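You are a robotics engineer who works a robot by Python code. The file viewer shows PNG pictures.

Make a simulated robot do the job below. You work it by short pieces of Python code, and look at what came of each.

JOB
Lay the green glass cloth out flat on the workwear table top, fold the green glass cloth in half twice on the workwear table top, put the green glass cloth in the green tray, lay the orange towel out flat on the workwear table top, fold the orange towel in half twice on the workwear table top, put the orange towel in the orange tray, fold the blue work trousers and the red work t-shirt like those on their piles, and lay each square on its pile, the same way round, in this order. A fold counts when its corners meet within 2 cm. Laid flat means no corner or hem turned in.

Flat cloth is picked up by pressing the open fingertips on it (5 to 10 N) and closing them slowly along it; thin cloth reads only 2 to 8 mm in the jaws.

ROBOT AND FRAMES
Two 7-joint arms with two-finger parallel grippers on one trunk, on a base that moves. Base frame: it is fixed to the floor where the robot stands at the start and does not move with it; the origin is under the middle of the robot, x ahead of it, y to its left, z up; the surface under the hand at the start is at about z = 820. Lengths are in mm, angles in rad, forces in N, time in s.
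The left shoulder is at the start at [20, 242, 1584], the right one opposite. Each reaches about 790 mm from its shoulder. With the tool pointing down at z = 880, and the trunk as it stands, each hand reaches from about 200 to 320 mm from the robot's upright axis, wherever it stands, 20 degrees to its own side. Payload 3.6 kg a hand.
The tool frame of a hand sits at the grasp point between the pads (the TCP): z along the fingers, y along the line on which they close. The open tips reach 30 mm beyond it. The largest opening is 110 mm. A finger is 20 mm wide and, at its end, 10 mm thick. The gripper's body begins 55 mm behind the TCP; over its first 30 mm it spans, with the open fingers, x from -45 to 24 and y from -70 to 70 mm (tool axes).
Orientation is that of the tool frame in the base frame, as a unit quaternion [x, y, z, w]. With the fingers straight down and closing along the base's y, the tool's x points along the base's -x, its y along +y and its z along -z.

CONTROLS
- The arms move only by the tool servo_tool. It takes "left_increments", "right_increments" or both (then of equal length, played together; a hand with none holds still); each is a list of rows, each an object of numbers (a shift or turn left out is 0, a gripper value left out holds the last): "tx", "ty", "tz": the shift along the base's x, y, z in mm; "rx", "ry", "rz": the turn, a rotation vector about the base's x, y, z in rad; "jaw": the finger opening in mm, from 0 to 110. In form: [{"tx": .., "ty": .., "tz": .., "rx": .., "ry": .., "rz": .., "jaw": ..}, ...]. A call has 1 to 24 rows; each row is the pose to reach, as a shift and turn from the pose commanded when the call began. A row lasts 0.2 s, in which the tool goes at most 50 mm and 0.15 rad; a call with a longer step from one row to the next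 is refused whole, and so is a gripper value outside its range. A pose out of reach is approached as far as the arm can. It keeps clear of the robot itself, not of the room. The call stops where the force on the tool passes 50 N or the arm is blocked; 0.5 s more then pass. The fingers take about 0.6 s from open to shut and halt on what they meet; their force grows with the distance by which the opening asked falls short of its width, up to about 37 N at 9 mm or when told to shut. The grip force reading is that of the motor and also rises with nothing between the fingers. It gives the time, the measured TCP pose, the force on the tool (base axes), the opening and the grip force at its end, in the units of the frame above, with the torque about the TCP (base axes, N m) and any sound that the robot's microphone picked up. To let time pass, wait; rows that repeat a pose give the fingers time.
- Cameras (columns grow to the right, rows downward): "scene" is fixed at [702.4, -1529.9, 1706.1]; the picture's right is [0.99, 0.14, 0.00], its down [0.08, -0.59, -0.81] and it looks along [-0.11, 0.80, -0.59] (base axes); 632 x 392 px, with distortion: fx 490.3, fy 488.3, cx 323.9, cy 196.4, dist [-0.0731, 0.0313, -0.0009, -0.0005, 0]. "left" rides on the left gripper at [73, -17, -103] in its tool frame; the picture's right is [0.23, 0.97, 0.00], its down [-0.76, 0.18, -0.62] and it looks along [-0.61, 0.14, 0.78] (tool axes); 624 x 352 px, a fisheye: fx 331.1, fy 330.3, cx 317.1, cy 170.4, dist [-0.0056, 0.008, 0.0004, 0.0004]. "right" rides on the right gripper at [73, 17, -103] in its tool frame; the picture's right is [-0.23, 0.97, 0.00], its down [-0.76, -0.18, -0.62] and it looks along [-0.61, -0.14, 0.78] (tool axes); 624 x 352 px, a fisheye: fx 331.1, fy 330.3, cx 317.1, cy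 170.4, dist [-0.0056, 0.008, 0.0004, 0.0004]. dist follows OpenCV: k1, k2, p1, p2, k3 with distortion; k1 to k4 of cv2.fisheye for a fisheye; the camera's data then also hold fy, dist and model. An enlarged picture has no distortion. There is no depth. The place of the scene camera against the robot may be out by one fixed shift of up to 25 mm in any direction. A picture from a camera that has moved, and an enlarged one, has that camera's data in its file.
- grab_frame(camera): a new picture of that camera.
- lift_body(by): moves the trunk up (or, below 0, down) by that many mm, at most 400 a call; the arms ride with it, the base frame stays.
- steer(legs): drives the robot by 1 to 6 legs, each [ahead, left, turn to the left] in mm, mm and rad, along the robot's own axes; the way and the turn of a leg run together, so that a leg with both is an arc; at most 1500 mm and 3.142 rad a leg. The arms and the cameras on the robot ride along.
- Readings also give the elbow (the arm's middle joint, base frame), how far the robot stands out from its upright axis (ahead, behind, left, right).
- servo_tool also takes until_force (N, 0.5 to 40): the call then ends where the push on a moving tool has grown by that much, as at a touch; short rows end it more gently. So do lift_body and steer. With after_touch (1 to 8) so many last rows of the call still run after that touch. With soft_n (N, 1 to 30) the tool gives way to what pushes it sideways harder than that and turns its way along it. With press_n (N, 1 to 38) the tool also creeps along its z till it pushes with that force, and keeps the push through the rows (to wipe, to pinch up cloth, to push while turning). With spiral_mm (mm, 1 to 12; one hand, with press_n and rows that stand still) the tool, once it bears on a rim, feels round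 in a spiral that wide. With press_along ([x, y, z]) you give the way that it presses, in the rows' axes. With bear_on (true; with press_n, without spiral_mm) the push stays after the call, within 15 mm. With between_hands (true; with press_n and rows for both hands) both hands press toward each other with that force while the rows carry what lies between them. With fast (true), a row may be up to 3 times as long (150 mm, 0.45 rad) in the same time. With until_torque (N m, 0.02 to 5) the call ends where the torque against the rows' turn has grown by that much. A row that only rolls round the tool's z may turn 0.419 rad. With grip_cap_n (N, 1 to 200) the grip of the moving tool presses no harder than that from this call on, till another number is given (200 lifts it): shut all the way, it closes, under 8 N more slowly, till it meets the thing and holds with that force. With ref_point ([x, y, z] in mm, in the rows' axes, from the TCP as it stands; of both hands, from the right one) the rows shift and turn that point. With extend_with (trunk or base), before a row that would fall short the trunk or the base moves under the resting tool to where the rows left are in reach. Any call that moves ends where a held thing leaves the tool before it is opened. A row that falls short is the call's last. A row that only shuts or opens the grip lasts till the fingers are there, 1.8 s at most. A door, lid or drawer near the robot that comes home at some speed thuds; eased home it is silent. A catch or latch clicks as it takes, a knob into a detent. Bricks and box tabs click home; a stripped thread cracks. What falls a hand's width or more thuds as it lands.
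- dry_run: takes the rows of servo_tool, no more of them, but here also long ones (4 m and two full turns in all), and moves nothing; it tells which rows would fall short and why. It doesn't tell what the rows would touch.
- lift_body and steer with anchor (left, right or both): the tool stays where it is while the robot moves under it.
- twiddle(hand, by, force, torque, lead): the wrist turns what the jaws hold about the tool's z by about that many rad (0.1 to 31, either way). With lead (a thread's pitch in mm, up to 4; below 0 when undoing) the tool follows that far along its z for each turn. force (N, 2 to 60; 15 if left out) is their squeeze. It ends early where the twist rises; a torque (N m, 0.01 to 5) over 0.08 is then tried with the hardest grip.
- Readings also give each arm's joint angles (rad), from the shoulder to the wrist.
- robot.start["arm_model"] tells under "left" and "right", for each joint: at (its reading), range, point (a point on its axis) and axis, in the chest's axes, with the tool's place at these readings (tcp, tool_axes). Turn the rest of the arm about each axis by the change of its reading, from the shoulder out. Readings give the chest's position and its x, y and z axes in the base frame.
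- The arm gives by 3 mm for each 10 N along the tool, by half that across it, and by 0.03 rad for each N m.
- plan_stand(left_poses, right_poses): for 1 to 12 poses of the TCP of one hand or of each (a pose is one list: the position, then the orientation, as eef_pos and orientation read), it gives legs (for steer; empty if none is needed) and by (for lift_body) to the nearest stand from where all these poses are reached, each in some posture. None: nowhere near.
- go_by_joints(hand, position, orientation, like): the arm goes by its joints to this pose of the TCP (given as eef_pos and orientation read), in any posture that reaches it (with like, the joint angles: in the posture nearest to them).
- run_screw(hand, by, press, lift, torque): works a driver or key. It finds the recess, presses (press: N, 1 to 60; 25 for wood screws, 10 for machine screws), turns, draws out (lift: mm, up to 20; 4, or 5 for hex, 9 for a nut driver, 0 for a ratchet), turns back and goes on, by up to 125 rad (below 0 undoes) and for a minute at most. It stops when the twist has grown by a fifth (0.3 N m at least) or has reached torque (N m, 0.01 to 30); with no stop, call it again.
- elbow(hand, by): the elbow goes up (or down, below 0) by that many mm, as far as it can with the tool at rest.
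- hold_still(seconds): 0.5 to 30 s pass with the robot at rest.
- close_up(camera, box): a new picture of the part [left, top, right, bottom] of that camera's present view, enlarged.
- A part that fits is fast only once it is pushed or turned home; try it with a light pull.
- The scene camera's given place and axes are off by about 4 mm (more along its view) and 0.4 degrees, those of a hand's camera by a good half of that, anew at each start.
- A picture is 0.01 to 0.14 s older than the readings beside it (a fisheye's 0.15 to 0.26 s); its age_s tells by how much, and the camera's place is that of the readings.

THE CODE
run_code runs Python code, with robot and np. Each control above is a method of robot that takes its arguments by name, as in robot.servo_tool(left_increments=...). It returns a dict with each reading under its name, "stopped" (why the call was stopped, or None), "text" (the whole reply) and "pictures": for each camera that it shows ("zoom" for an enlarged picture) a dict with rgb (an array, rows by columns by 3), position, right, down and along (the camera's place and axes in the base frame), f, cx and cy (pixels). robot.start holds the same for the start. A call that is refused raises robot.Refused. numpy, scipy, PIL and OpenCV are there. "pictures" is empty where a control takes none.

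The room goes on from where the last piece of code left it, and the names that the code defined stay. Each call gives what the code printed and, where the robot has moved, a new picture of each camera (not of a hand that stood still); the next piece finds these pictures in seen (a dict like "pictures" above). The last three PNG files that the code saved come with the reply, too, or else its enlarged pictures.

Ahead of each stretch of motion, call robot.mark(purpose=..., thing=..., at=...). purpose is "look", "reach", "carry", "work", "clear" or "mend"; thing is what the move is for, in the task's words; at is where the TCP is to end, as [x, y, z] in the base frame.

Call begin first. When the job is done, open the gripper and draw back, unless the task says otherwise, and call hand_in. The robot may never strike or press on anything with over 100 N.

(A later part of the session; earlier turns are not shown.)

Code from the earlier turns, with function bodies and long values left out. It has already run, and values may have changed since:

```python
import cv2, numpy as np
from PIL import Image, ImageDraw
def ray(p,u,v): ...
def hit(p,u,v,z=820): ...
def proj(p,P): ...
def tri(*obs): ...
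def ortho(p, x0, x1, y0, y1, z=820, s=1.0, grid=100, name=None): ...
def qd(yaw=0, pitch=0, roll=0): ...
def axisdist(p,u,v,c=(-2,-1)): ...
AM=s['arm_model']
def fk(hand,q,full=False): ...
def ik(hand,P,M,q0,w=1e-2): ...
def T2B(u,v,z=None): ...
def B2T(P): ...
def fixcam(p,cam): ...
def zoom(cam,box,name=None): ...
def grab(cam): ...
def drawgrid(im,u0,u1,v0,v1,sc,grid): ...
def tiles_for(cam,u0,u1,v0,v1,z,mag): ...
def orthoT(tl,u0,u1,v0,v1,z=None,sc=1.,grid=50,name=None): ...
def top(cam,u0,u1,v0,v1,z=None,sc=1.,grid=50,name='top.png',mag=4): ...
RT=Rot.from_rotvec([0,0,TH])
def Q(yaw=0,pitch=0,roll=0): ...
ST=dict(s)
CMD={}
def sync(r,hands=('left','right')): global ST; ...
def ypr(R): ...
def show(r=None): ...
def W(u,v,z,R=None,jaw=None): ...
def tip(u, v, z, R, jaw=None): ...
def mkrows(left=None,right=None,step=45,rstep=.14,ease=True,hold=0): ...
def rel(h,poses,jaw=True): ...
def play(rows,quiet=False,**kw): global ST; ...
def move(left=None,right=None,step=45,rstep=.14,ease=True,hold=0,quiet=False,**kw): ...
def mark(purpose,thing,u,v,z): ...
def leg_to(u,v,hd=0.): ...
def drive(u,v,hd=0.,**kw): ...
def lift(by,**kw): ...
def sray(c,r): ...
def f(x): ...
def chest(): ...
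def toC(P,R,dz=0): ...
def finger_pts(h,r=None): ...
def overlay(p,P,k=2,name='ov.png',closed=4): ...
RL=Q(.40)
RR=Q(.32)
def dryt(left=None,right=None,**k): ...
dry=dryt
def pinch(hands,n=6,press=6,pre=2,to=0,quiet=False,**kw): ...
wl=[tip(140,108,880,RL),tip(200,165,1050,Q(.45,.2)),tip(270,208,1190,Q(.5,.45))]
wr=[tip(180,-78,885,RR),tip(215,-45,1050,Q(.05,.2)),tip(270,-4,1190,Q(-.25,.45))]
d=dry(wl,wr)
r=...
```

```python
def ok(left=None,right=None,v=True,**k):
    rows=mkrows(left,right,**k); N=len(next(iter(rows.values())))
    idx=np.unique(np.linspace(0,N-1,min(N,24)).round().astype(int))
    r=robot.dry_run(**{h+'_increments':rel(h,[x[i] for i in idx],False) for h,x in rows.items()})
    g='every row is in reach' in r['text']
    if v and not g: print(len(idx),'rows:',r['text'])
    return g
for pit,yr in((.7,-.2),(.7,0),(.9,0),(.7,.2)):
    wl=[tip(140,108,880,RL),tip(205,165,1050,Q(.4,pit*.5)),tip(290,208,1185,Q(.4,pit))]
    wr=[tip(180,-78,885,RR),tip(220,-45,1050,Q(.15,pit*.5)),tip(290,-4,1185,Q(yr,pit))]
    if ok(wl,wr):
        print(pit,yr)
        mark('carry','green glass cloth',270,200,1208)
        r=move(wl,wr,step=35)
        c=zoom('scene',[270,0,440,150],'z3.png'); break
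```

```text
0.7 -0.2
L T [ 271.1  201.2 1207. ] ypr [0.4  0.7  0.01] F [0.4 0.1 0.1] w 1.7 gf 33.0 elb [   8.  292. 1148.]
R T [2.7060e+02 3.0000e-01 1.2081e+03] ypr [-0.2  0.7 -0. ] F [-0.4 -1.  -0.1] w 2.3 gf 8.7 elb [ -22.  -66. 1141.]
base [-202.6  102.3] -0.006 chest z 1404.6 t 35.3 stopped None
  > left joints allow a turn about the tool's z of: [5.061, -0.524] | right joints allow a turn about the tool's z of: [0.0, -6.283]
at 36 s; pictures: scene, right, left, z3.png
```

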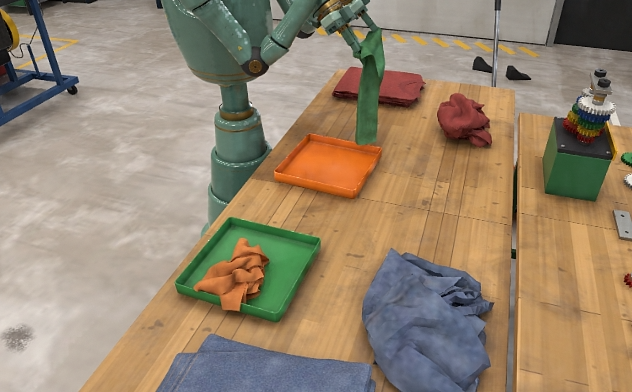

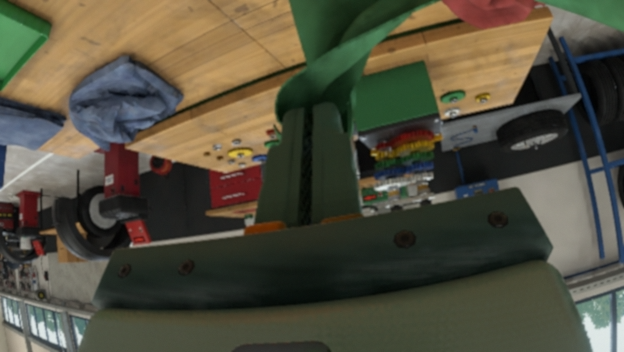

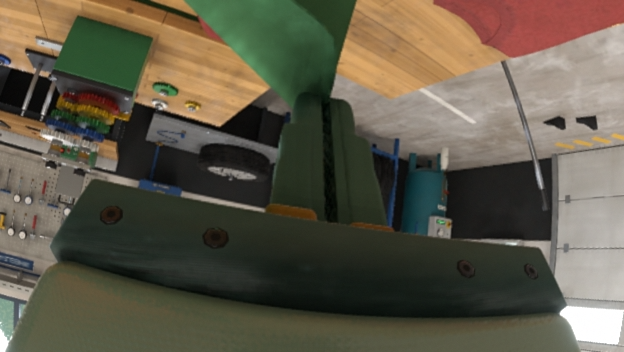

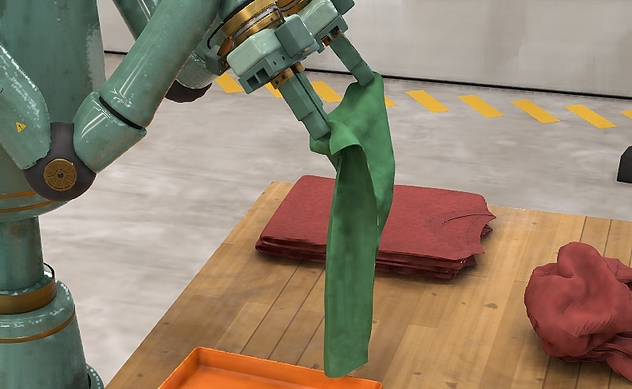

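```python
c=zoom('scene',[335,10,405,75],'z1.png')
b=zoom('right',[0,20,200,180],'z2.png'); RV1=b
d=zoom('scene',[320,60,420,160],'z3.png')
def hitu(p,px,py,u):
    d=RT.inv().apply(ray(p,px,py));o=B2T(p['position']); return o+d*(u-o[0])/d[0]
def hitv(p,px,py,v):
    d=RT.inv().apply(ray(p,px,py));o=B2T(p['position']); return o+d*(v-o[1])/d[1]
S=fixcam(seen['scene'],'scene')
print(hitv(S,358,145,0),hitv(S,376,143,0),hitv(S,384,60,200))
```

```text
[296.10333412   0.         861.13557284] [356.92882565   0.         879.31967786] [ 326.78289204  200.         1089.23696522]
at 38 s; pictures: z1.png, z2.png, z3.png
```

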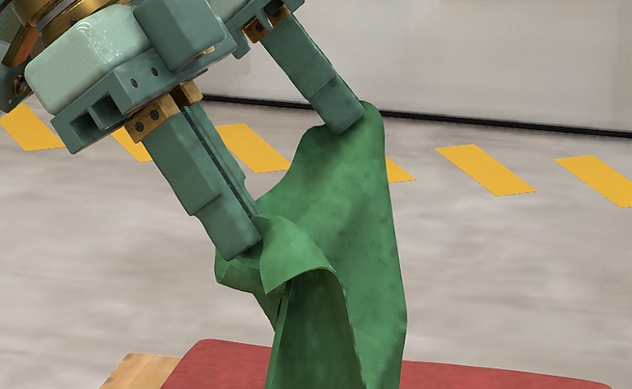

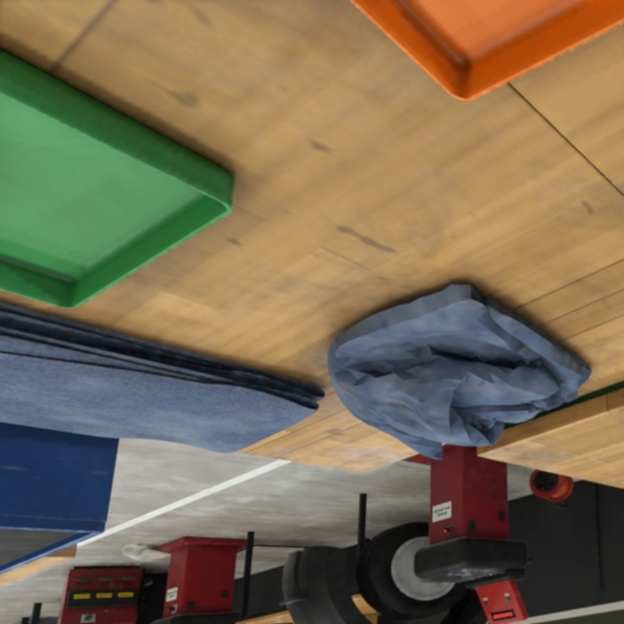

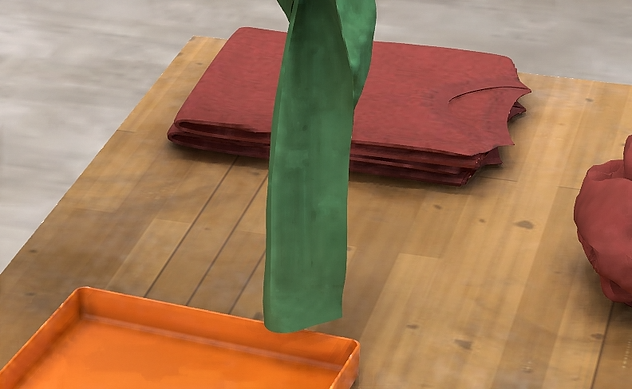

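```python
def front(p,u,v0,v1,z0,z1,sc=2,grid=50):
    H=int((z1-z0)*sc);Wd=int((v1-v0)*sc)
    Z,V=np.meshgrid(z1-(np.arange(H)+.5)/sc,v1-(np.arange(Wd)+.5)/sc,indexing='ij')
    P=T2B(np.full(Z.size,u),V.ravel(),Z.ravel()); uv=proj(p,P).astype(np.float32)
    im=cv2.remap(p['rgb'],uv[:,0].reshape(H,Wd),uv[:,1].reshape(H,Wd),cv2.INTER_CUBIC)
    return drawgrid(im,z0,z1,v0,v1,sc,grid)
Image.fromarray(np.hstack([front(grab('left'),292,-70,270,1000,1250),front(grab('right'),292,-70,270,1000,1250)])).save('z1.png')
```

```text
at 38 s; pictures: z1.png
```

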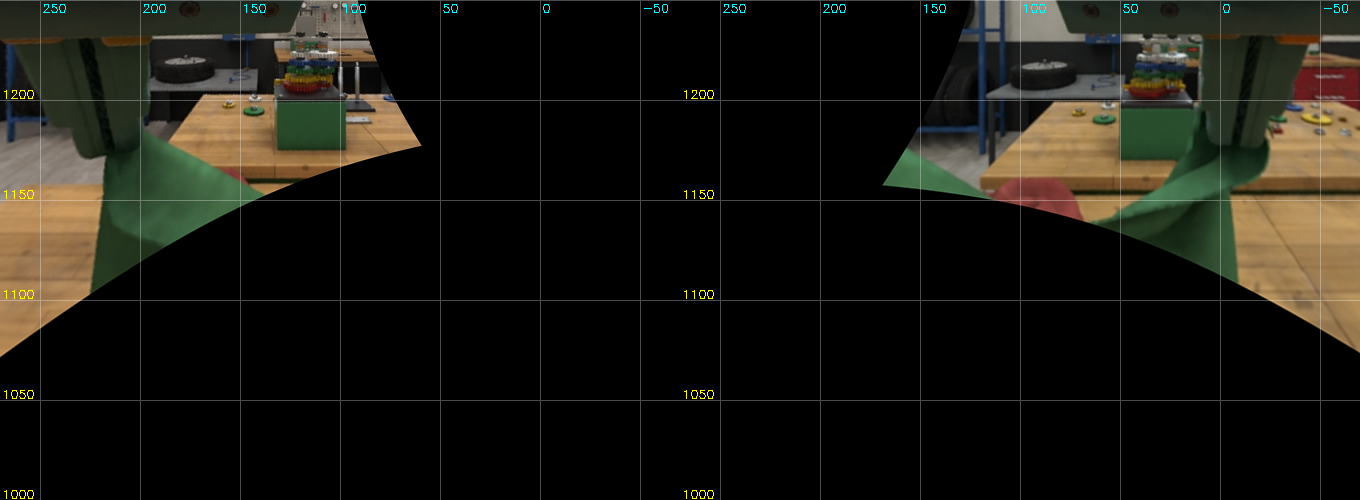

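```python
wl=[tip(440,228,1200,Q(.45,.8))]
wr=[tip(440,-12,1200,Q(-.3,.8))]
if ok(wl,wr):
    mark('carry','green glass cloth',420,362,1220)
    r=move(wl,wr,step=30,quiet=True)
    r=drive(-202,243)
    c=zoom('scene',[340,0,460,140],'z3.png')
    Image.fromarray(np.hstack([front(grab('left'),442,70,410,1100,1250),front(grab('right'),442,70,410,1100,1250)])).save('z1.png')
```

```text
5 rows: right hand would fall short: row 5 (row 5: the arm would meet the robot's body; short by 9.0 mm and 0.0 rad; another posture of the arm reaches the last pose; with extend_with the robot looks for a place from which the rows are in reach)
at 38 s; pictures: scene
```

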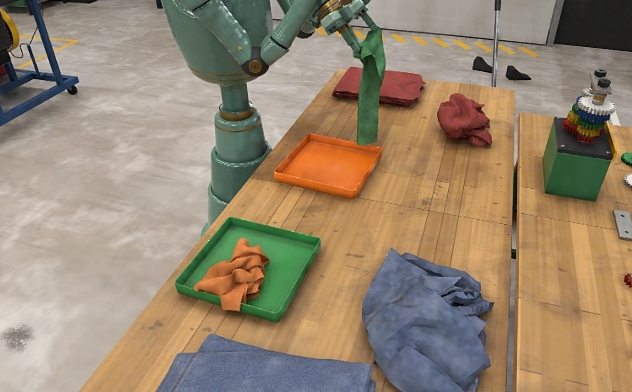

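```python
for h in('left','right'): print(h,ST[h+'_joint angles'])
def postures(h,P,R,dz=0,n=60,seed=0,base=None):
    p,M=toC(P,R,dz); rg=np.array(AM[h]['range']); rs=np.random.RandomState(seed); out=[]
    for i in range(n):
        q0=rg[:,0]+rs.rand(7)*(rg[:,1]-rg[:,0]); q0[0]=rs.uniform(-.3,1.3); q0[1]=rs.uniform(-.2,1.3); q0[2]=rs.uniform(-1.8,1.8)
        q,e=ik(h,p,M,q0,w=.05)
        if e<1: out.append(np.r_[q,fk(h,q,True)[2][3]])
    out=np.array(out)
    return out[np.lexsort((out[:,1],np.sign(out[:,5])))] if len(out) else out
np.set_printoptions(suppress=True,linewidth=200,precision=2)
print(postures('right',*tip(440,-12,1200,Q(-.3,.8))[:2],n=40))
for yr,pit in((-.15,.8),(0,.8),(0,.7),(.15,.7)):
    print(yr,pit,ok([tip(440,228,1200,Q(.45,pit))],[tip(440,-12,1200,Q(yr,pit))]))
```

```text
left [0.557, -0.119, -0.552, 1.943, 0.716, -2.691, 1.852]
right [0.463, -0.199, -0.435, 2.014, 1.792, 2.424, 2.632]
[[   0.78   -0.35   -0.15    1.38   -0.02   -1.77    0.98  244.42 -130.2  -187.51]
 [   0.78   -0.32   -0.18    1.38    0.03   -1.79    1.02  247.21 -137.71 -188.46]
 [   0.8    -0.24   -0.29    1.38    0.16   -1.85    1.13  255.75 -160.15 -188.99]
 [   0.81   -0.22   -0.31    1.38    0.19   -1.86    1.16  257.61 -164.95 -188.66]
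 [   0.83   -0.16   -0.39    1.38    0.27   -1.89    1.24  263.71 -180.42 -186.51]
 [   0.84   -0.14   -0.41    1.38    0.3    -1.9     1.26  265.6  -185.14 -185.51]
 [   0.86   -0.1    -0.47    1.38    0.37   -1.92    1.32  270.46 -197.09 -182.24]
 [   0.93    0.02   -0.65    1.38    0.57   -1.96    1.49  284.54 -230.4  -166.76]
 [   0.94    0.03   -0.66    1.38    0.58   -1.96    1.5   285.24 -231.99 -165.76]
 [   1.      0.1    -0.79    1.38    0.7    -1.96    1.6   293.99 -251.47 -150.84]
 [   1.01    0.1    -0.8     1.38    0.71   -1.96    1.61  294.54 -252.65 -149.76]
 [   1.02    0.11   -0.82    1.38    0.73   -1.96    1.62  296.08 -255.98 -146.61]
 [   1.28    0.27   -1.26    1.38    1.03   -1.83    1.87  317.65 -297.02  -79.24]
 [   1.38    0.29   -1.42    1.38    1.11   -1.76    1.94  322.32 -303.16  -52.64]
 [   1.42    0.29   -1.47    1.38    1.14   -1.73    1.95  323.59 -304.31  -43.2 ]
 [   0.92    0.     -0.62    1.38    2.41    1.95   -2.95  282.56 -225.67 -169.48]
 [   0.92    0.     -0.62    1.38    2.41    1.95   -2.95  282.56 -225.67 -169.48]
 [   2.02    0.04   -2.46    1.38   -2.15    1.02   -1.55  311.08 -235.23  115.34]
 [   0.95    0.04   -0.69    1.38    2.47    1.96   -2.9   287.4  -236.72 -162.46]
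 [   0.96    0.06   -0.71    1.38    2.49    1.96   -2.88  288.97 -240.24 -159.91]
 [   1.98    0.08   -2.38    1.38   -2.23    1.09   -1.6   314.93 -247.64  105.08]
 [   1.08    0.17   -0.94    1.38    2.7     1.94   -2.7   303.05 -270.31 -130.33]
 [   1.88    0.17   -2.19    1.38   -2.4     1.25   -1.72  321.72 -271.55   78.14]
 [   1.14    0.2    -1.03    1.38    2.8     1.91   -2.61  308.24 -280.49 -115.5 ]
 [   1.66    0.27   -1.84    1.38   -2.73    1.51   -1.97  327.1  -298.83   20.29]
 [   1.64    0.28   -1.8     1.38   -2.76    1.54   -2.    327.15 -300.48   13.62]
 [   1.6     0.29   -1.75    1.38   -2.81    1.57   -2.04  327.05 -302.38    4.08]]
-0.15 0.8 True
0 0.8 True
0 0.7 True
0.15 0.7 True
at 38 s; pictures: scene
```

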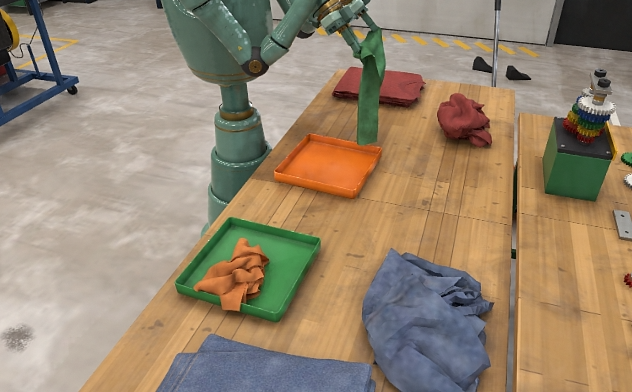

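```python
mark('carry','green glass cloth',420,362,1220)
r=move([tip(435,228,1200,Q(.45,.8))],[tip(435,-12,1200,Q(-.1,.8))],step=30,quiet=True)
r=drive(-202,243)
c=zoom('scene',[340,0,460,140],'z3.png')
Image.fromarray(np.hstack([front(grab('left'),437,70,410,1100,1250),front(grab('right'),437,70,410,1100,1250)])).save('z1.png')
```

```text
L T [ 414.5  361.7 1218.6] ypr [0.45 0.8  0.01] F [-0.4  0.3 -0.2] w 1.7 gf 33.3 elb [  91.  479. 1240.]
R T [ 415.2  131.4 1217.8] ypr [-0.09  0.8  -0.01] F [ 0.   0.5 -0.2] w 2.3 gf 8.0 elb [  46.   71. 1192.]
base [-203.1  244.2] 0.006 chest z 1406.0 t 42.0 stopped None
at 43 s; pictures: scene, right, left, z3.png, z1.png
```

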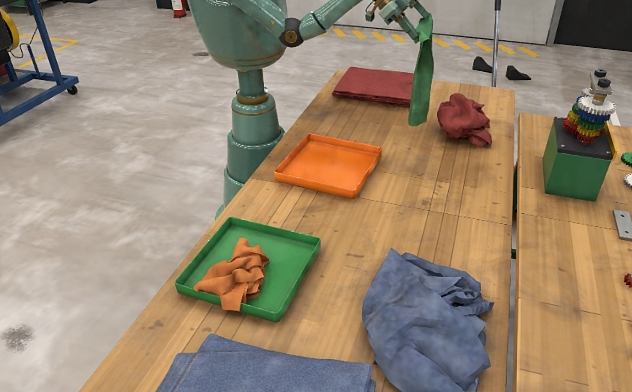

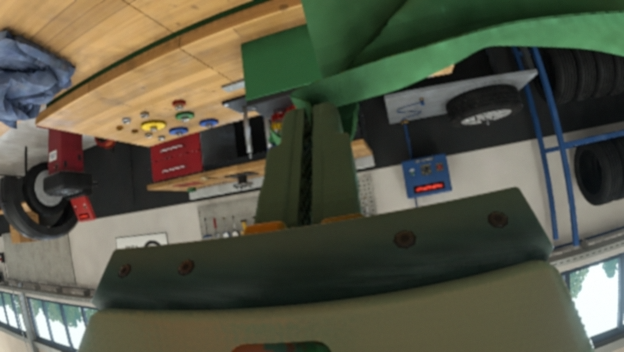

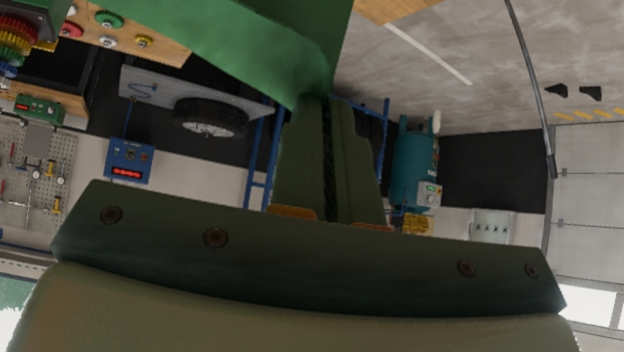

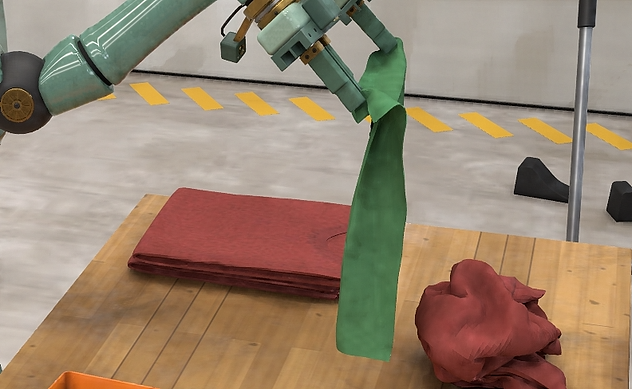

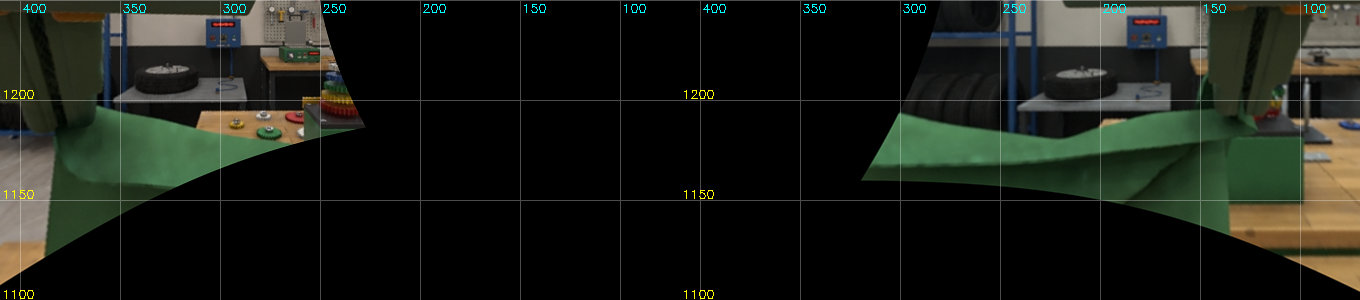

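```python
def lay(yr,ue=80):
    path=[(420,1160,.75),(375,1115,.65),(250,990,.4),(150,885,.15),(105,845,.05),(ue,830,0)]
    n=len(path)
    wl=[tip(u,371+i*.6,z,Q(.45+.28*i/(n-1),p)) for i,(u,z,p) in enumerate(path)]
    wr=[tip(u+8*i/(n-1),129,z,Q(-.1+(yr+.1)*i/(n-1),p)) for i,(u,z,p) in enumerate(path)]
    return wl,wr
for yr in(-.35,-.2,0):
    wl,wr=lay(yr)
    if ok(wl,wr):
        print(yr); mark('work','green glass cloth',80,374,860)
        r=move(wl,wr,step=32)
        tl=top('scene',0,480,0,480,sc=2,name='z1.png',mag=5); c=zoom('scene',[305,80,435,160],'z3.png'); break
```

```text
12 rows: right hand would fall short: row 7, 8, 9, 10, 11, 12 (row 7: the arm would meet the robot's body; short by 25.0 mm and 0.035 rad; another posture of the arm reaches the last pose; with extend_with the robot looks for a place from which the rows are in reach)
12 rows: right hand would fall short: row 9, 10, 11, 12 (row 9: the arm would meet the robot's body; short by 28.0 mm and 0.052 rad; another posture of the arm reaches the last pose; with extend_with the robot looks for a place from which the rows are in reach)
0
L T [ 79.  374.8 861.2] ypr [ 0.73  0.   -0.  ] F [ 0.6 -0.8 -0.2] w 1.9 gf 33.6 elb [-151.  541. 1095.]
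R T [ 85.7 132.3 860.1] ypr [ 0.   -0.01 -0.  ] F [ 0.4 -0.   0.3] w 2.3 gf 8.5 elb [-181.   25. 1093.]
base [-203.1  244. ] 0.006 chest z 1404.2 t 50.0 stopped None
  > left joints allow a turn about the tool's z of: [5.585, -1.222] | right joints allow a turn about the tool's z of: [0.0, -6.283]
at 50 s; pictures: scene, right, left, z1.png, z3.png
```

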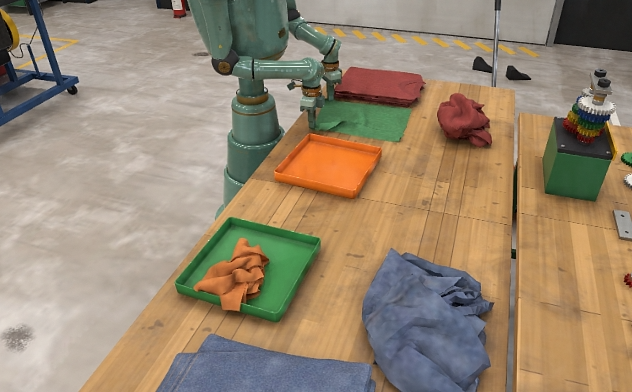

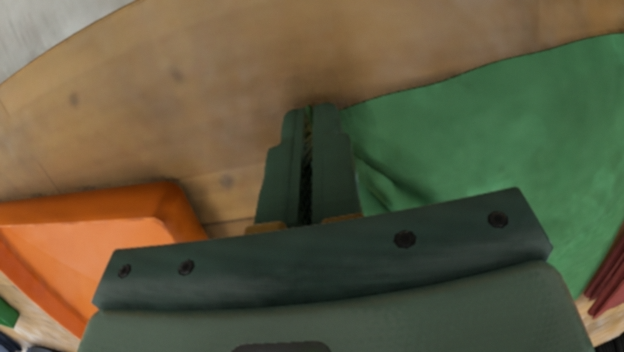

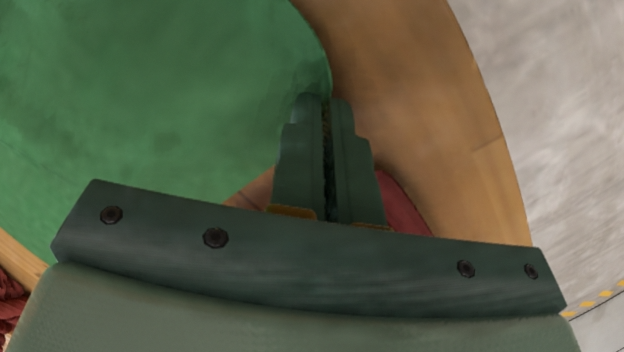

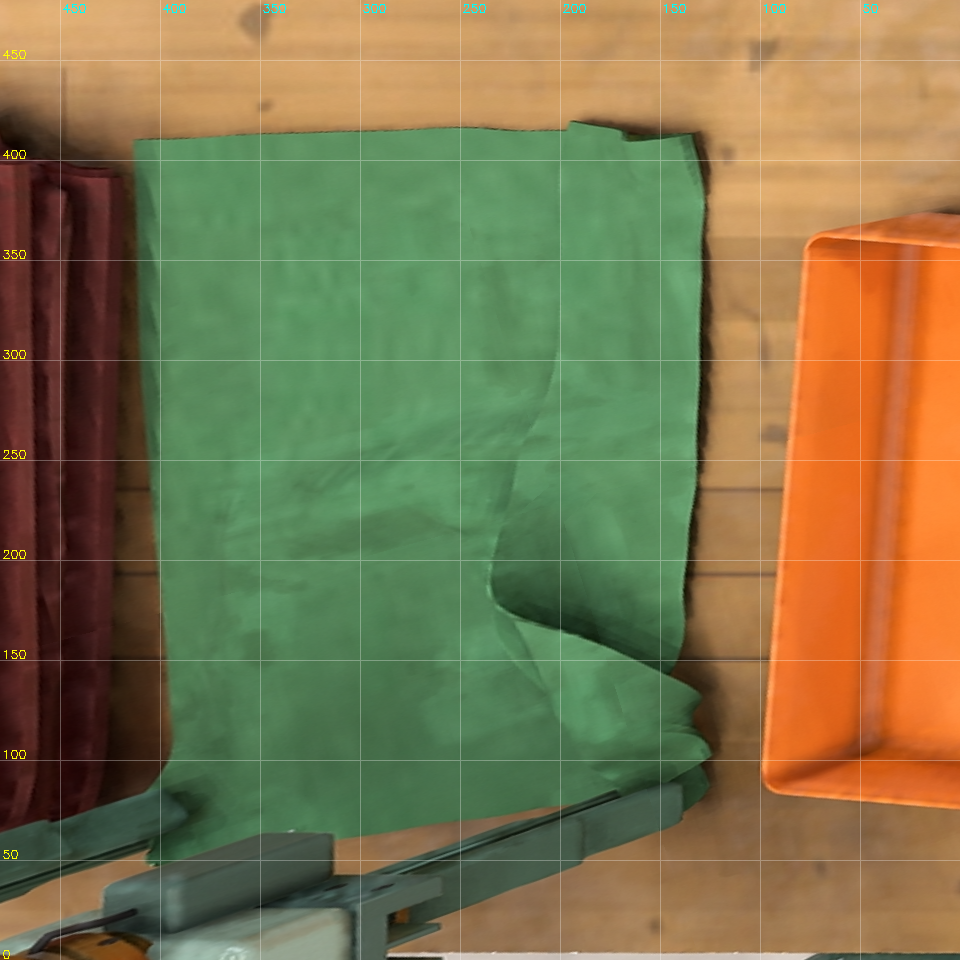

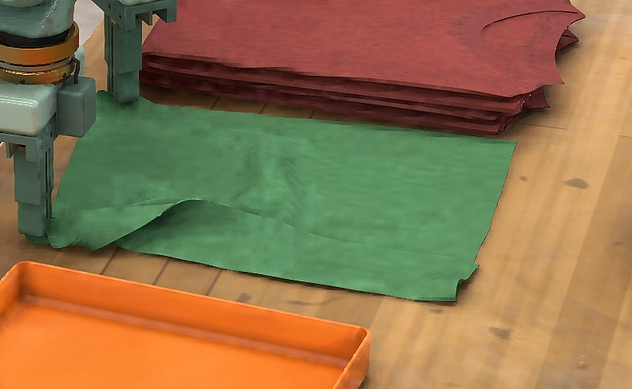

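```python
mark('mend','green glass cloth',75,110,980)
r=move(None,[tip(85,130,834,Q(0),24)],quiet=True)
r=move(None,[tip(78,122,880,Q(0),34),tip(75,95,950,Q(0),44)])
c=zoom('scene',[305,105,365,145],'z3.png')
tl=top('right',20,280,20,280,z=830,sc=3,name='z1.png',mag=3)
```

```text
L T [ 79.2 374.8 861.4] ypr [ 0.73  0.   -0.  ] F [0.5 0.2 0.2] w 1.9 gf 34.0 elb [-151.  542. 1096.]
R T [ 72.5  96.8 980.4] ypr [0.01 0.   0.  ] F [-0.3  0.1 -0.6] w 43.8 gf 0.1 elb [-189.   -0. 1092.]
base [-203.1  244. ] 0.006 chest z 1404.5 t 52.3 stopped None
  > right joints allow a turn about the tool's z of: [0.175, -6.283]
at 52 s; pictures: scene, right, z3.png, z1.png
```

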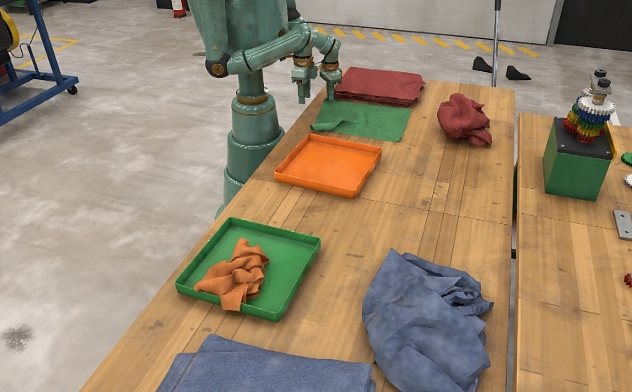

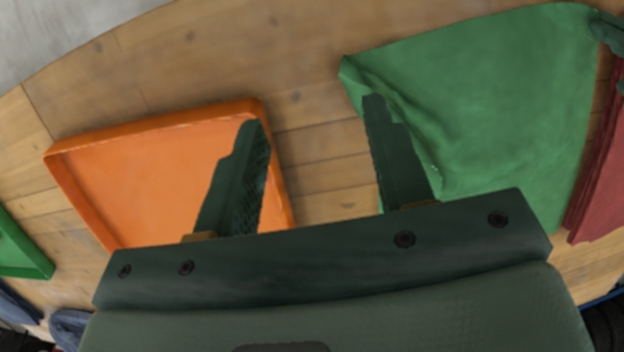

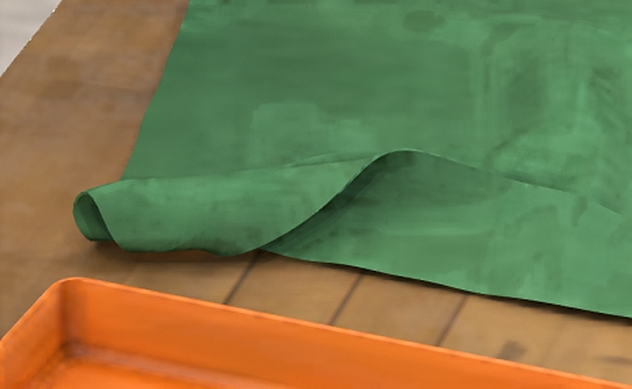

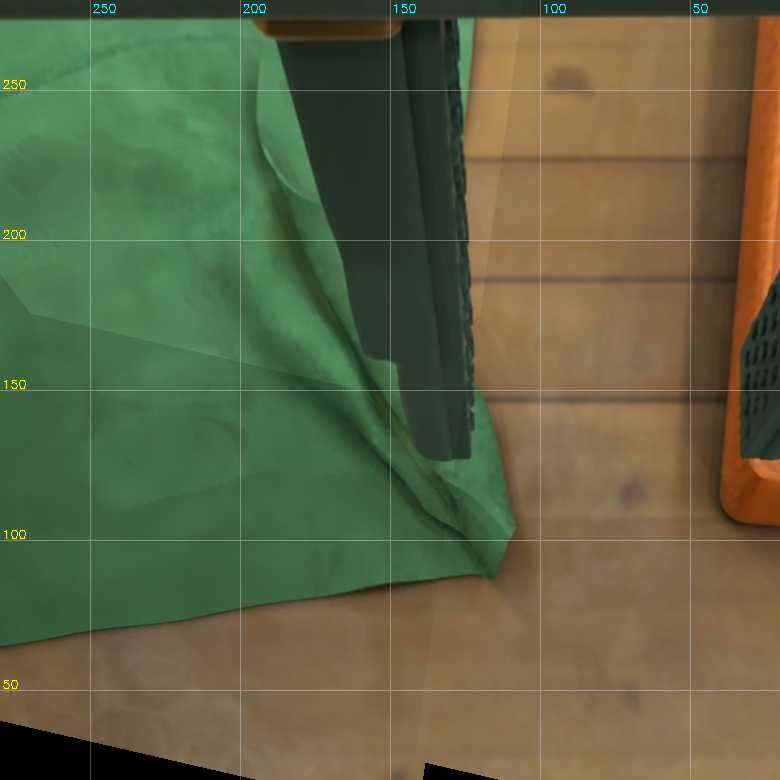

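```python
g=zoom('right',[310,30,420,140],'z2.png')
print(B2T(hit(c,122,250,822)),B2T(hit(c,260,248,822)),B2T(hit(c,92,241,822)))
P,R,_=tip(113,100,925,Q(0))
ps=postures('right',P,R,n=50); print(ps[ps[:,5]<0]); print(ST['right_joint angles'],ST['left_joint angles'])
```

```text
[100.9  120.73 822.  ] [150.78 137.86 822.  ] [ 87.55 124.11 822.  ]
[[  -0.07   -0.25   -0.12    1.89    0.57   -2.29    0.87   27.94 -161.   -302.46]
 [  -0.04   -0.11   -0.23    1.89    0.74   -2.34    1.06   34.67 -200.19 -310.  ]
 [  -0.04   -0.11   -0.23    1.89    0.74   -2.34    1.06   34.69 -200.28 -310.01]
 [  -0.04   -0.08   -0.25    1.89    0.78   -2.35    1.1    36.64 -208.24 -310.87]
 [  -0.03   -0.05   -0.28    1.89    0.81   -2.36    1.14   38.95 -216.75 -311.53]
 [  -0.03   -0.05   -0.28    1.89    0.82   -2.36    1.14   39.44 -218.47 -311.63]
 [   0.07    0.19   -0.49    1.89    1.05   -2.33    1.4    66.56 -285.53 -306.45]
 [   0.12    0.26   -0.57    1.89    1.11   -2.29    1.47   79.1  -307.09 -300.36]
 [   0.17    0.33   -0.66    1.89    1.16   -2.24    1.53   91.98 -325.84 -292.78]
 [   0.2     0.37   -0.71    1.89    1.19   -2.2     1.56  101.13 -337.49 -286.73]
 [   0.44    0.55   -1.05    1.89    1.28   -1.97    1.69  152.29 -383.7  -245.52]
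 [   0.44    0.55   -1.05    1.89    1.28   -1.97    1.69  152.51 -383.84 -245.32]
 [   0.55    0.6    -1.19    1.89    1.31   -1.88    1.73  172.08 -394.54 -226.83]
 [   0.58    0.6    -1.22    1.89    1.31   -1.86    1.74  176.29 -396.39 -222.68]
 [   1.08    0.62   -1.85    1.89    1.36   -1.42    1.86  254.43 -400.2  -133.61]
 [   0.9     0.64   -1.62    1.89    1.35   -1.58    1.82  227.4  -405.92 -167.18]]
[-0.106, 0.038, -0.363, 2.082, 2.121, 2.531, 2.491] [0.019, 0.244, -0.642, 1.66, 0.766, -1.826, 1.95]
at 52 s; pictures: z2.png
```

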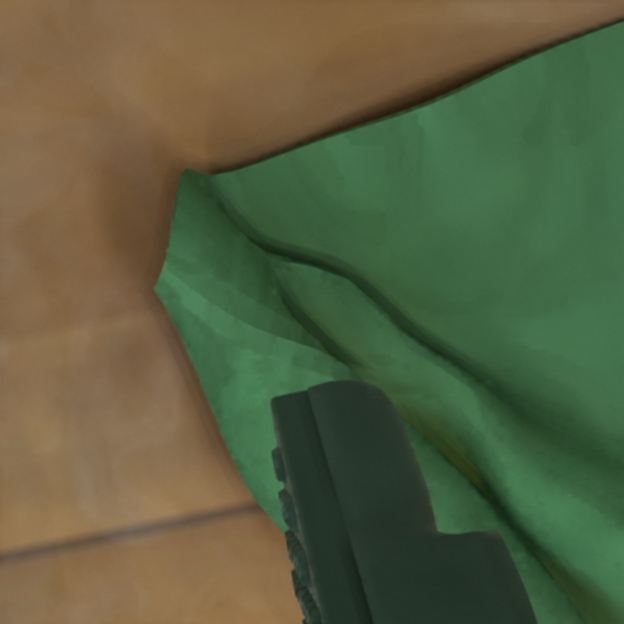

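```python
X,e=tri((c,122,250),(g,154,288)); print(B2T(X),e)
mark('mend','green glass cloth',113,100,965)
P,R,_=tip(113,100,935,Q(0))
try:
    r=robot.go_by_joints(hand='right',position=[float(x) for x in P],orientation=[float(x) for x in R.as_quat()],like=[0.2,0.37,-0.71,1.89,1.19,-2.2,1.56]); sync(r); show(r); print(r['right_joint angles'])
except robot.Refused as e: print('refused',e)
```

```text
[104.97 108.05 829.  ] [0.473808373504915, 0.47380837350498717]
L T [ 79.4 374.7 861.4] ypr [ 0.73  0.   -0.  ] F [ 0.4  0.3 -0.5] w 1.9 gf 33.6 elb [-152.  542. 1097.]
R T [113.6  99.6 964.4] ypr [ 0. -0.  0.] F [ 0.2 -0.2  0.2] w 43.8 gf 0.0 elb [ -93.  -97. 1116.]
base [-203.1  244. ] 0.006 chest z 1404.6 t 58.0 stopped None
[0.216, 0.379, -0.712, 1.911, 1.236, -2.25, 1.602]
at 58 s; pictures: scene, right
```

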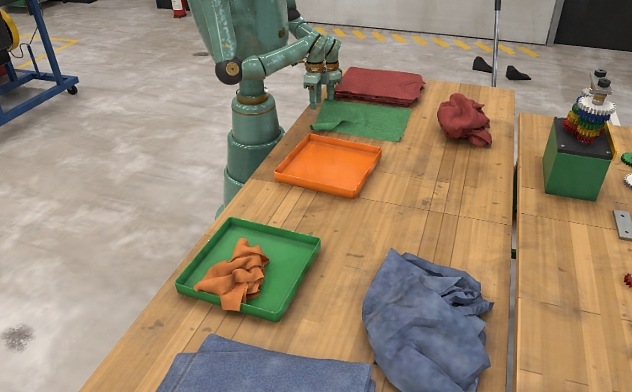

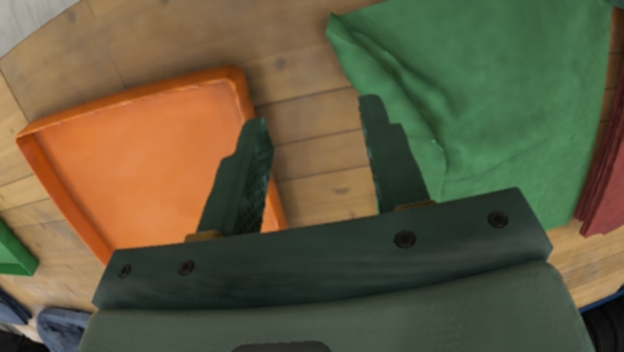

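```python
mark('mend','green glass cloth',114,106,851)
r=move(None,[tip(114,106,850,Q(0),26)],quiet=True)
r=move(None,[tip(114,106,815,Q(0),26)],step=5,ease=False,until_force=3,quiet=True)
g=zoom('right',[240,30,400,170],'z1.png')
r=pinch(['right'],n=1,pre=2,press=5)
g=zoom('right',[240,30,400,170],'z2.png');c=zoom('scene',[300,105,360,145],'z3.png')
```

```text
L T [ 79.3 374.6 861.4] ypr [ 0.73  0.   -0.  ] F [ 0.6  0.3 -0.3] w 1.9 gf 33.5 elb [-155.  540. 1099.]
R T [114.5 107.3 853.3] ypr [-0.    0.01 -0.  ] F [ 0.8 -0.5  3.6] w 0.1 gf 28.8 elb [ -98.  -80. 1111.]
base [-203.1  244. ] 0.006 chest z 1404.6 t 62.5 stopped None
  > right joints allow a turn about the tool's z of: [1.92, -4.712]
at 63 s; pictures: scene, right, z1.png, z2.png, z3.png
```

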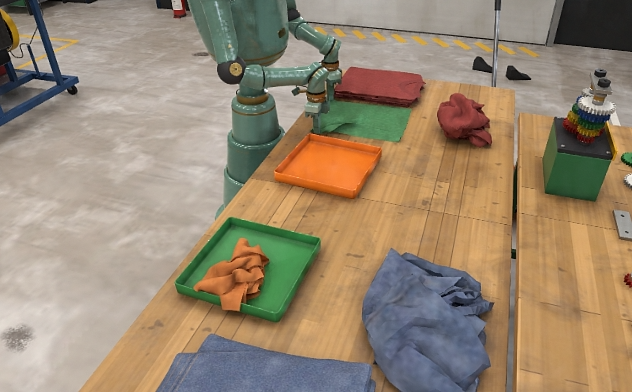

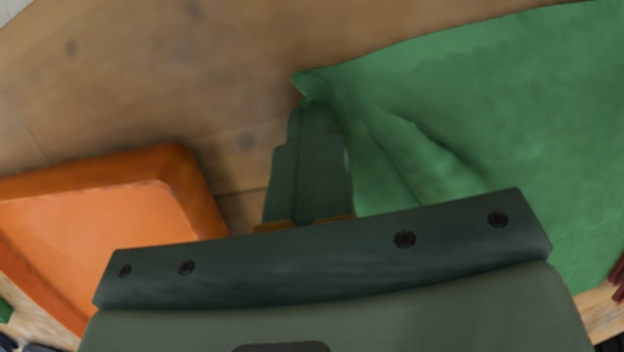

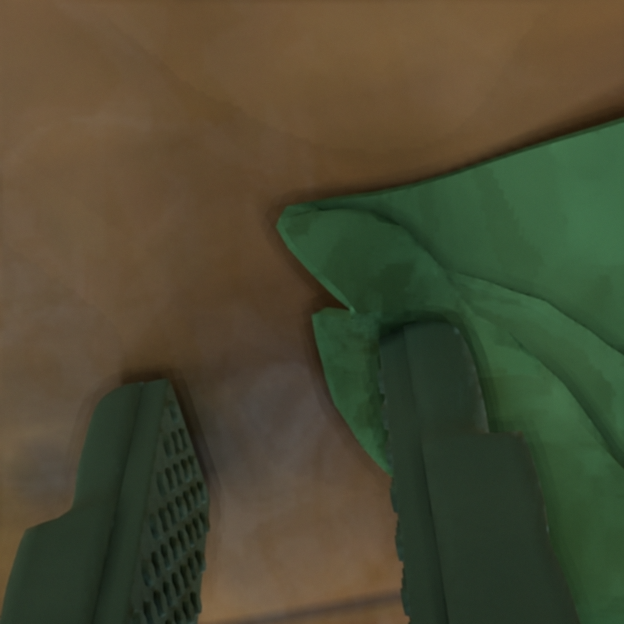

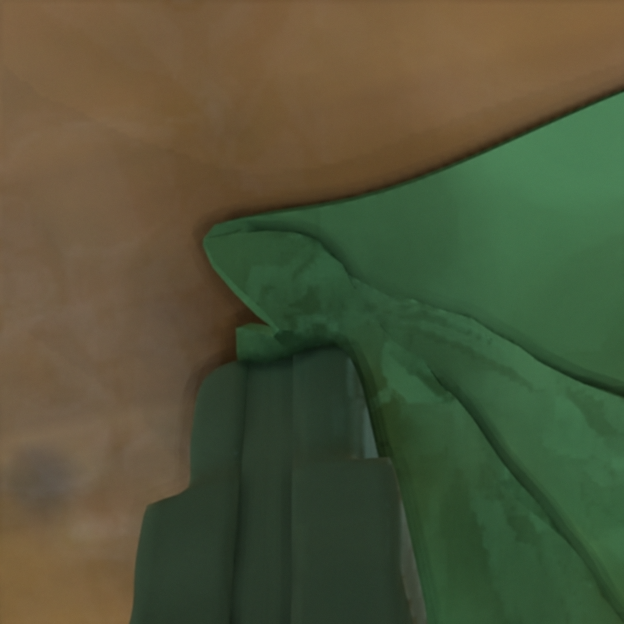

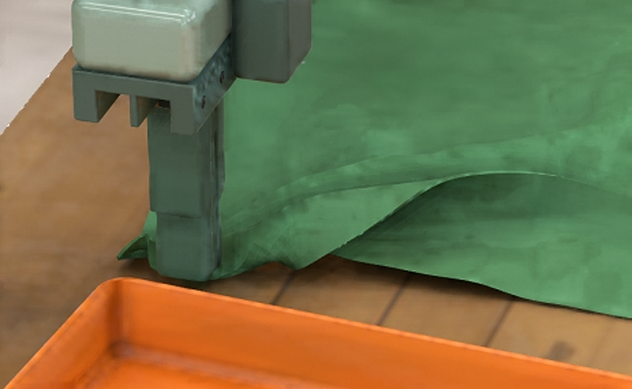

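```python
mark('mend','green glass cloth',75,68,852)
p=B2T(CMD['right'][0])
r=move(None,[W(76,68,p[2],Q(0))],step=12,ease=False,press_n=3.5)
g=zoom('right',[240,30,420,170],'z2.png');c=zoom('scene',[295,105,375,150],'z3.png')
```

```text
L T [ 79.2 374.9 861.4] ypr [ 0.73  0.   -0.  ] F [-0.7 -0.1  0.1] w 1.9 gf 33.6 elb [-155.  540. 1099.]
R T [ 75.1  68.5 852.1] ypr [-0.  0. -0.] F [1.2 0.9 4. ] w 0.1 gf 29.3 elb [-133. -117. 1116.]
base [-203.1  244. ] 0.006 chest z 1404.6 t 64.0 stopped None
  > right joints allow a turn about the tool's z of: [2.269, -4.712]
at 64 s; pictures: scene, right, z2.png, z3.png
```

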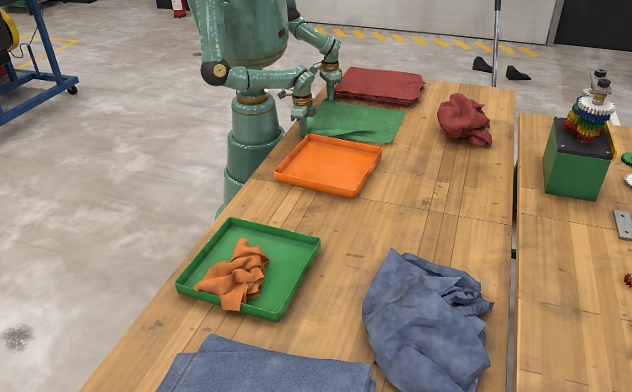

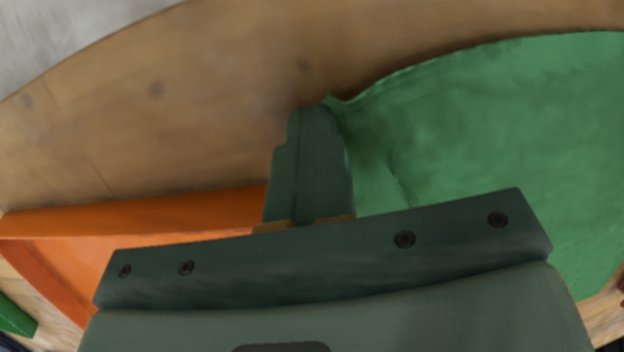

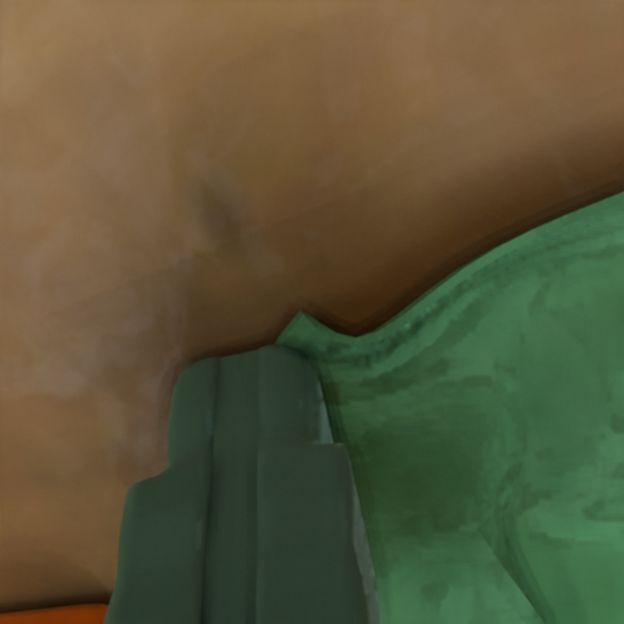

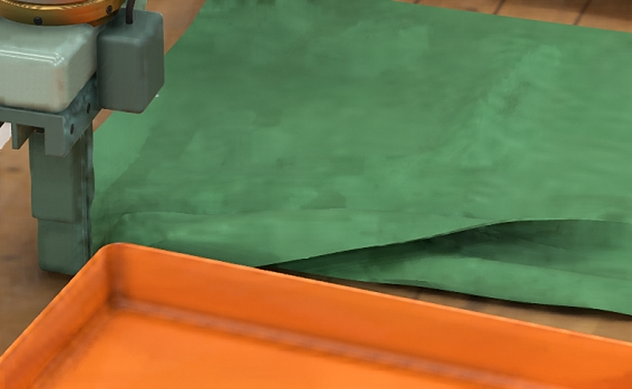

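```python
mark('mend','green glass cloth',75,88,851)
r=move(None,[tip(75,70,838,Q(-.1),4),tip(76,86,845,Q(-.78),38)])
tl=top('right',30,170,30,170,z=822,sc=4,grid=20,name='z1.png',mag=3);c=zoom('scene',[295,105,375,150],'z3.png')
```

```text
L T [ 79.3 374.7 861.4] ypr [ 0.73  0.   -0.  ] F [-0.2  0.2  0.3] w 1.9 gf 33.5 elb [-155.  540. 1099.]
R T [ 75.9  85.4 872.8] ypr [-0.78 -0.01 -0.  ] F [ 0.6 -0.5 -0.3] w 37.6 gf 0.1 elb [-163.  -72. 1100.]
base [-203.1  244. ] 0.006 chest z 1404.6 t 65.9 stopped None
  > right joints allow a turn about the tool's z of: [1.396, -5.585]
at 66 s; pictures: scene, right, z1.png, z3.png
```

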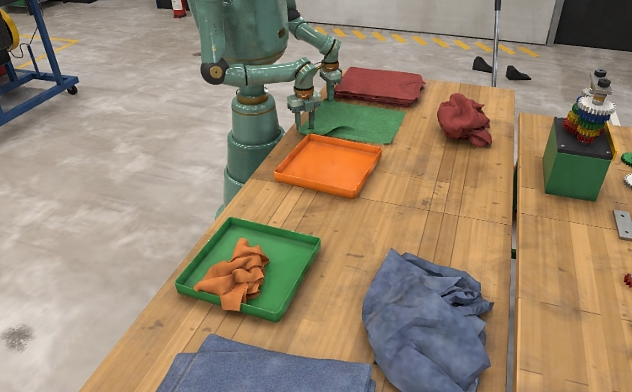

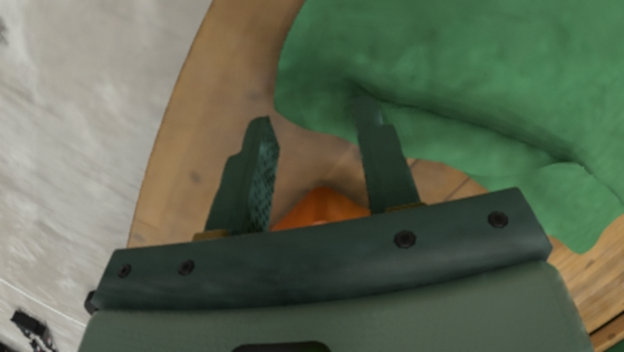

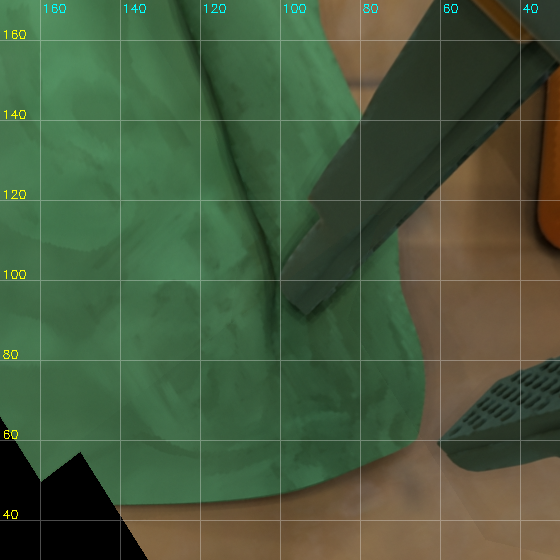

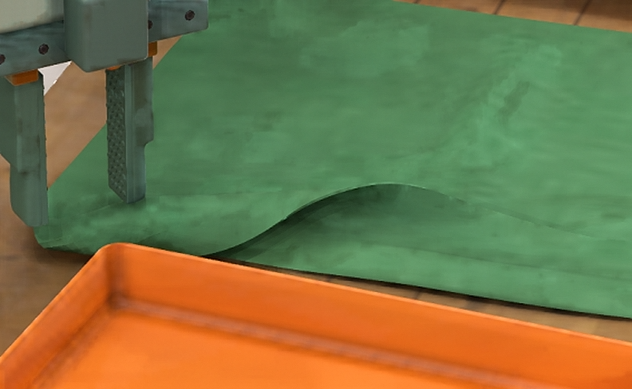

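```python
g=zoom('right',[240,50,360,170],'z2.png');c=zoom('scene',[293,122,325,142],'z3.png')
```

```text
at 66 s; pictures: z2.png, z3.png
```

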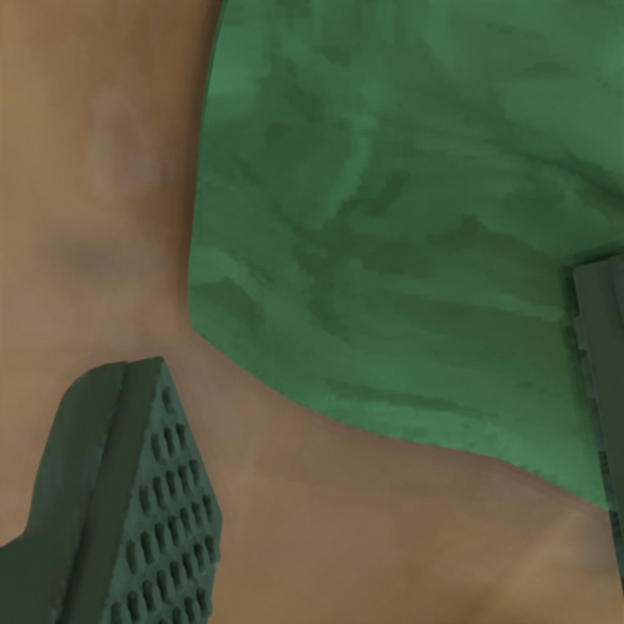

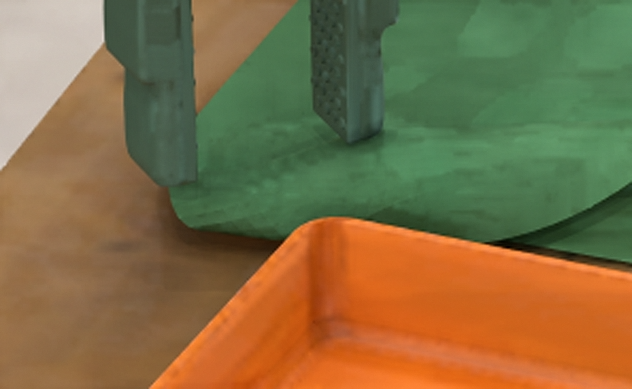

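```python
R=Q(-.78)
r=move(None,[tip(66,76,836,R,36)],quiet=True)
r=move(None,[tip(66,76,814,R,36)],step=5,ease=False,until_force=3,quiet=True)
g=zoom('right',[240,30,400,170],'z1.png')
r=pinch(['right'],n=2,pre=1,press=6)
g=zoom('right',[240,30,400,170],'z2.png')
```

```text
L T [ 79.  374.7 861.4] ypr [ 0.73  0.   -0.  ] F [ 0.5 -0.  -0.4] w 1.9 gf 33.4 elb [-150.  544. 1097.]
R T [ 66.2  75.5 851.5] ypr [-0.78 -0.   -0.  ] F [-0.3  0.6  4.5] w 1.9 gf 34.9 elb [-168.  -84. 1102.]
base [-203.1  244. ] 0.006 chest z 1404.5 t 71.3 stopped None
  > right joints allow a turn about the tool's z of: [1.396, -5.934]
at 72 s; pictures: scene, right, z1.png, z2.png
```

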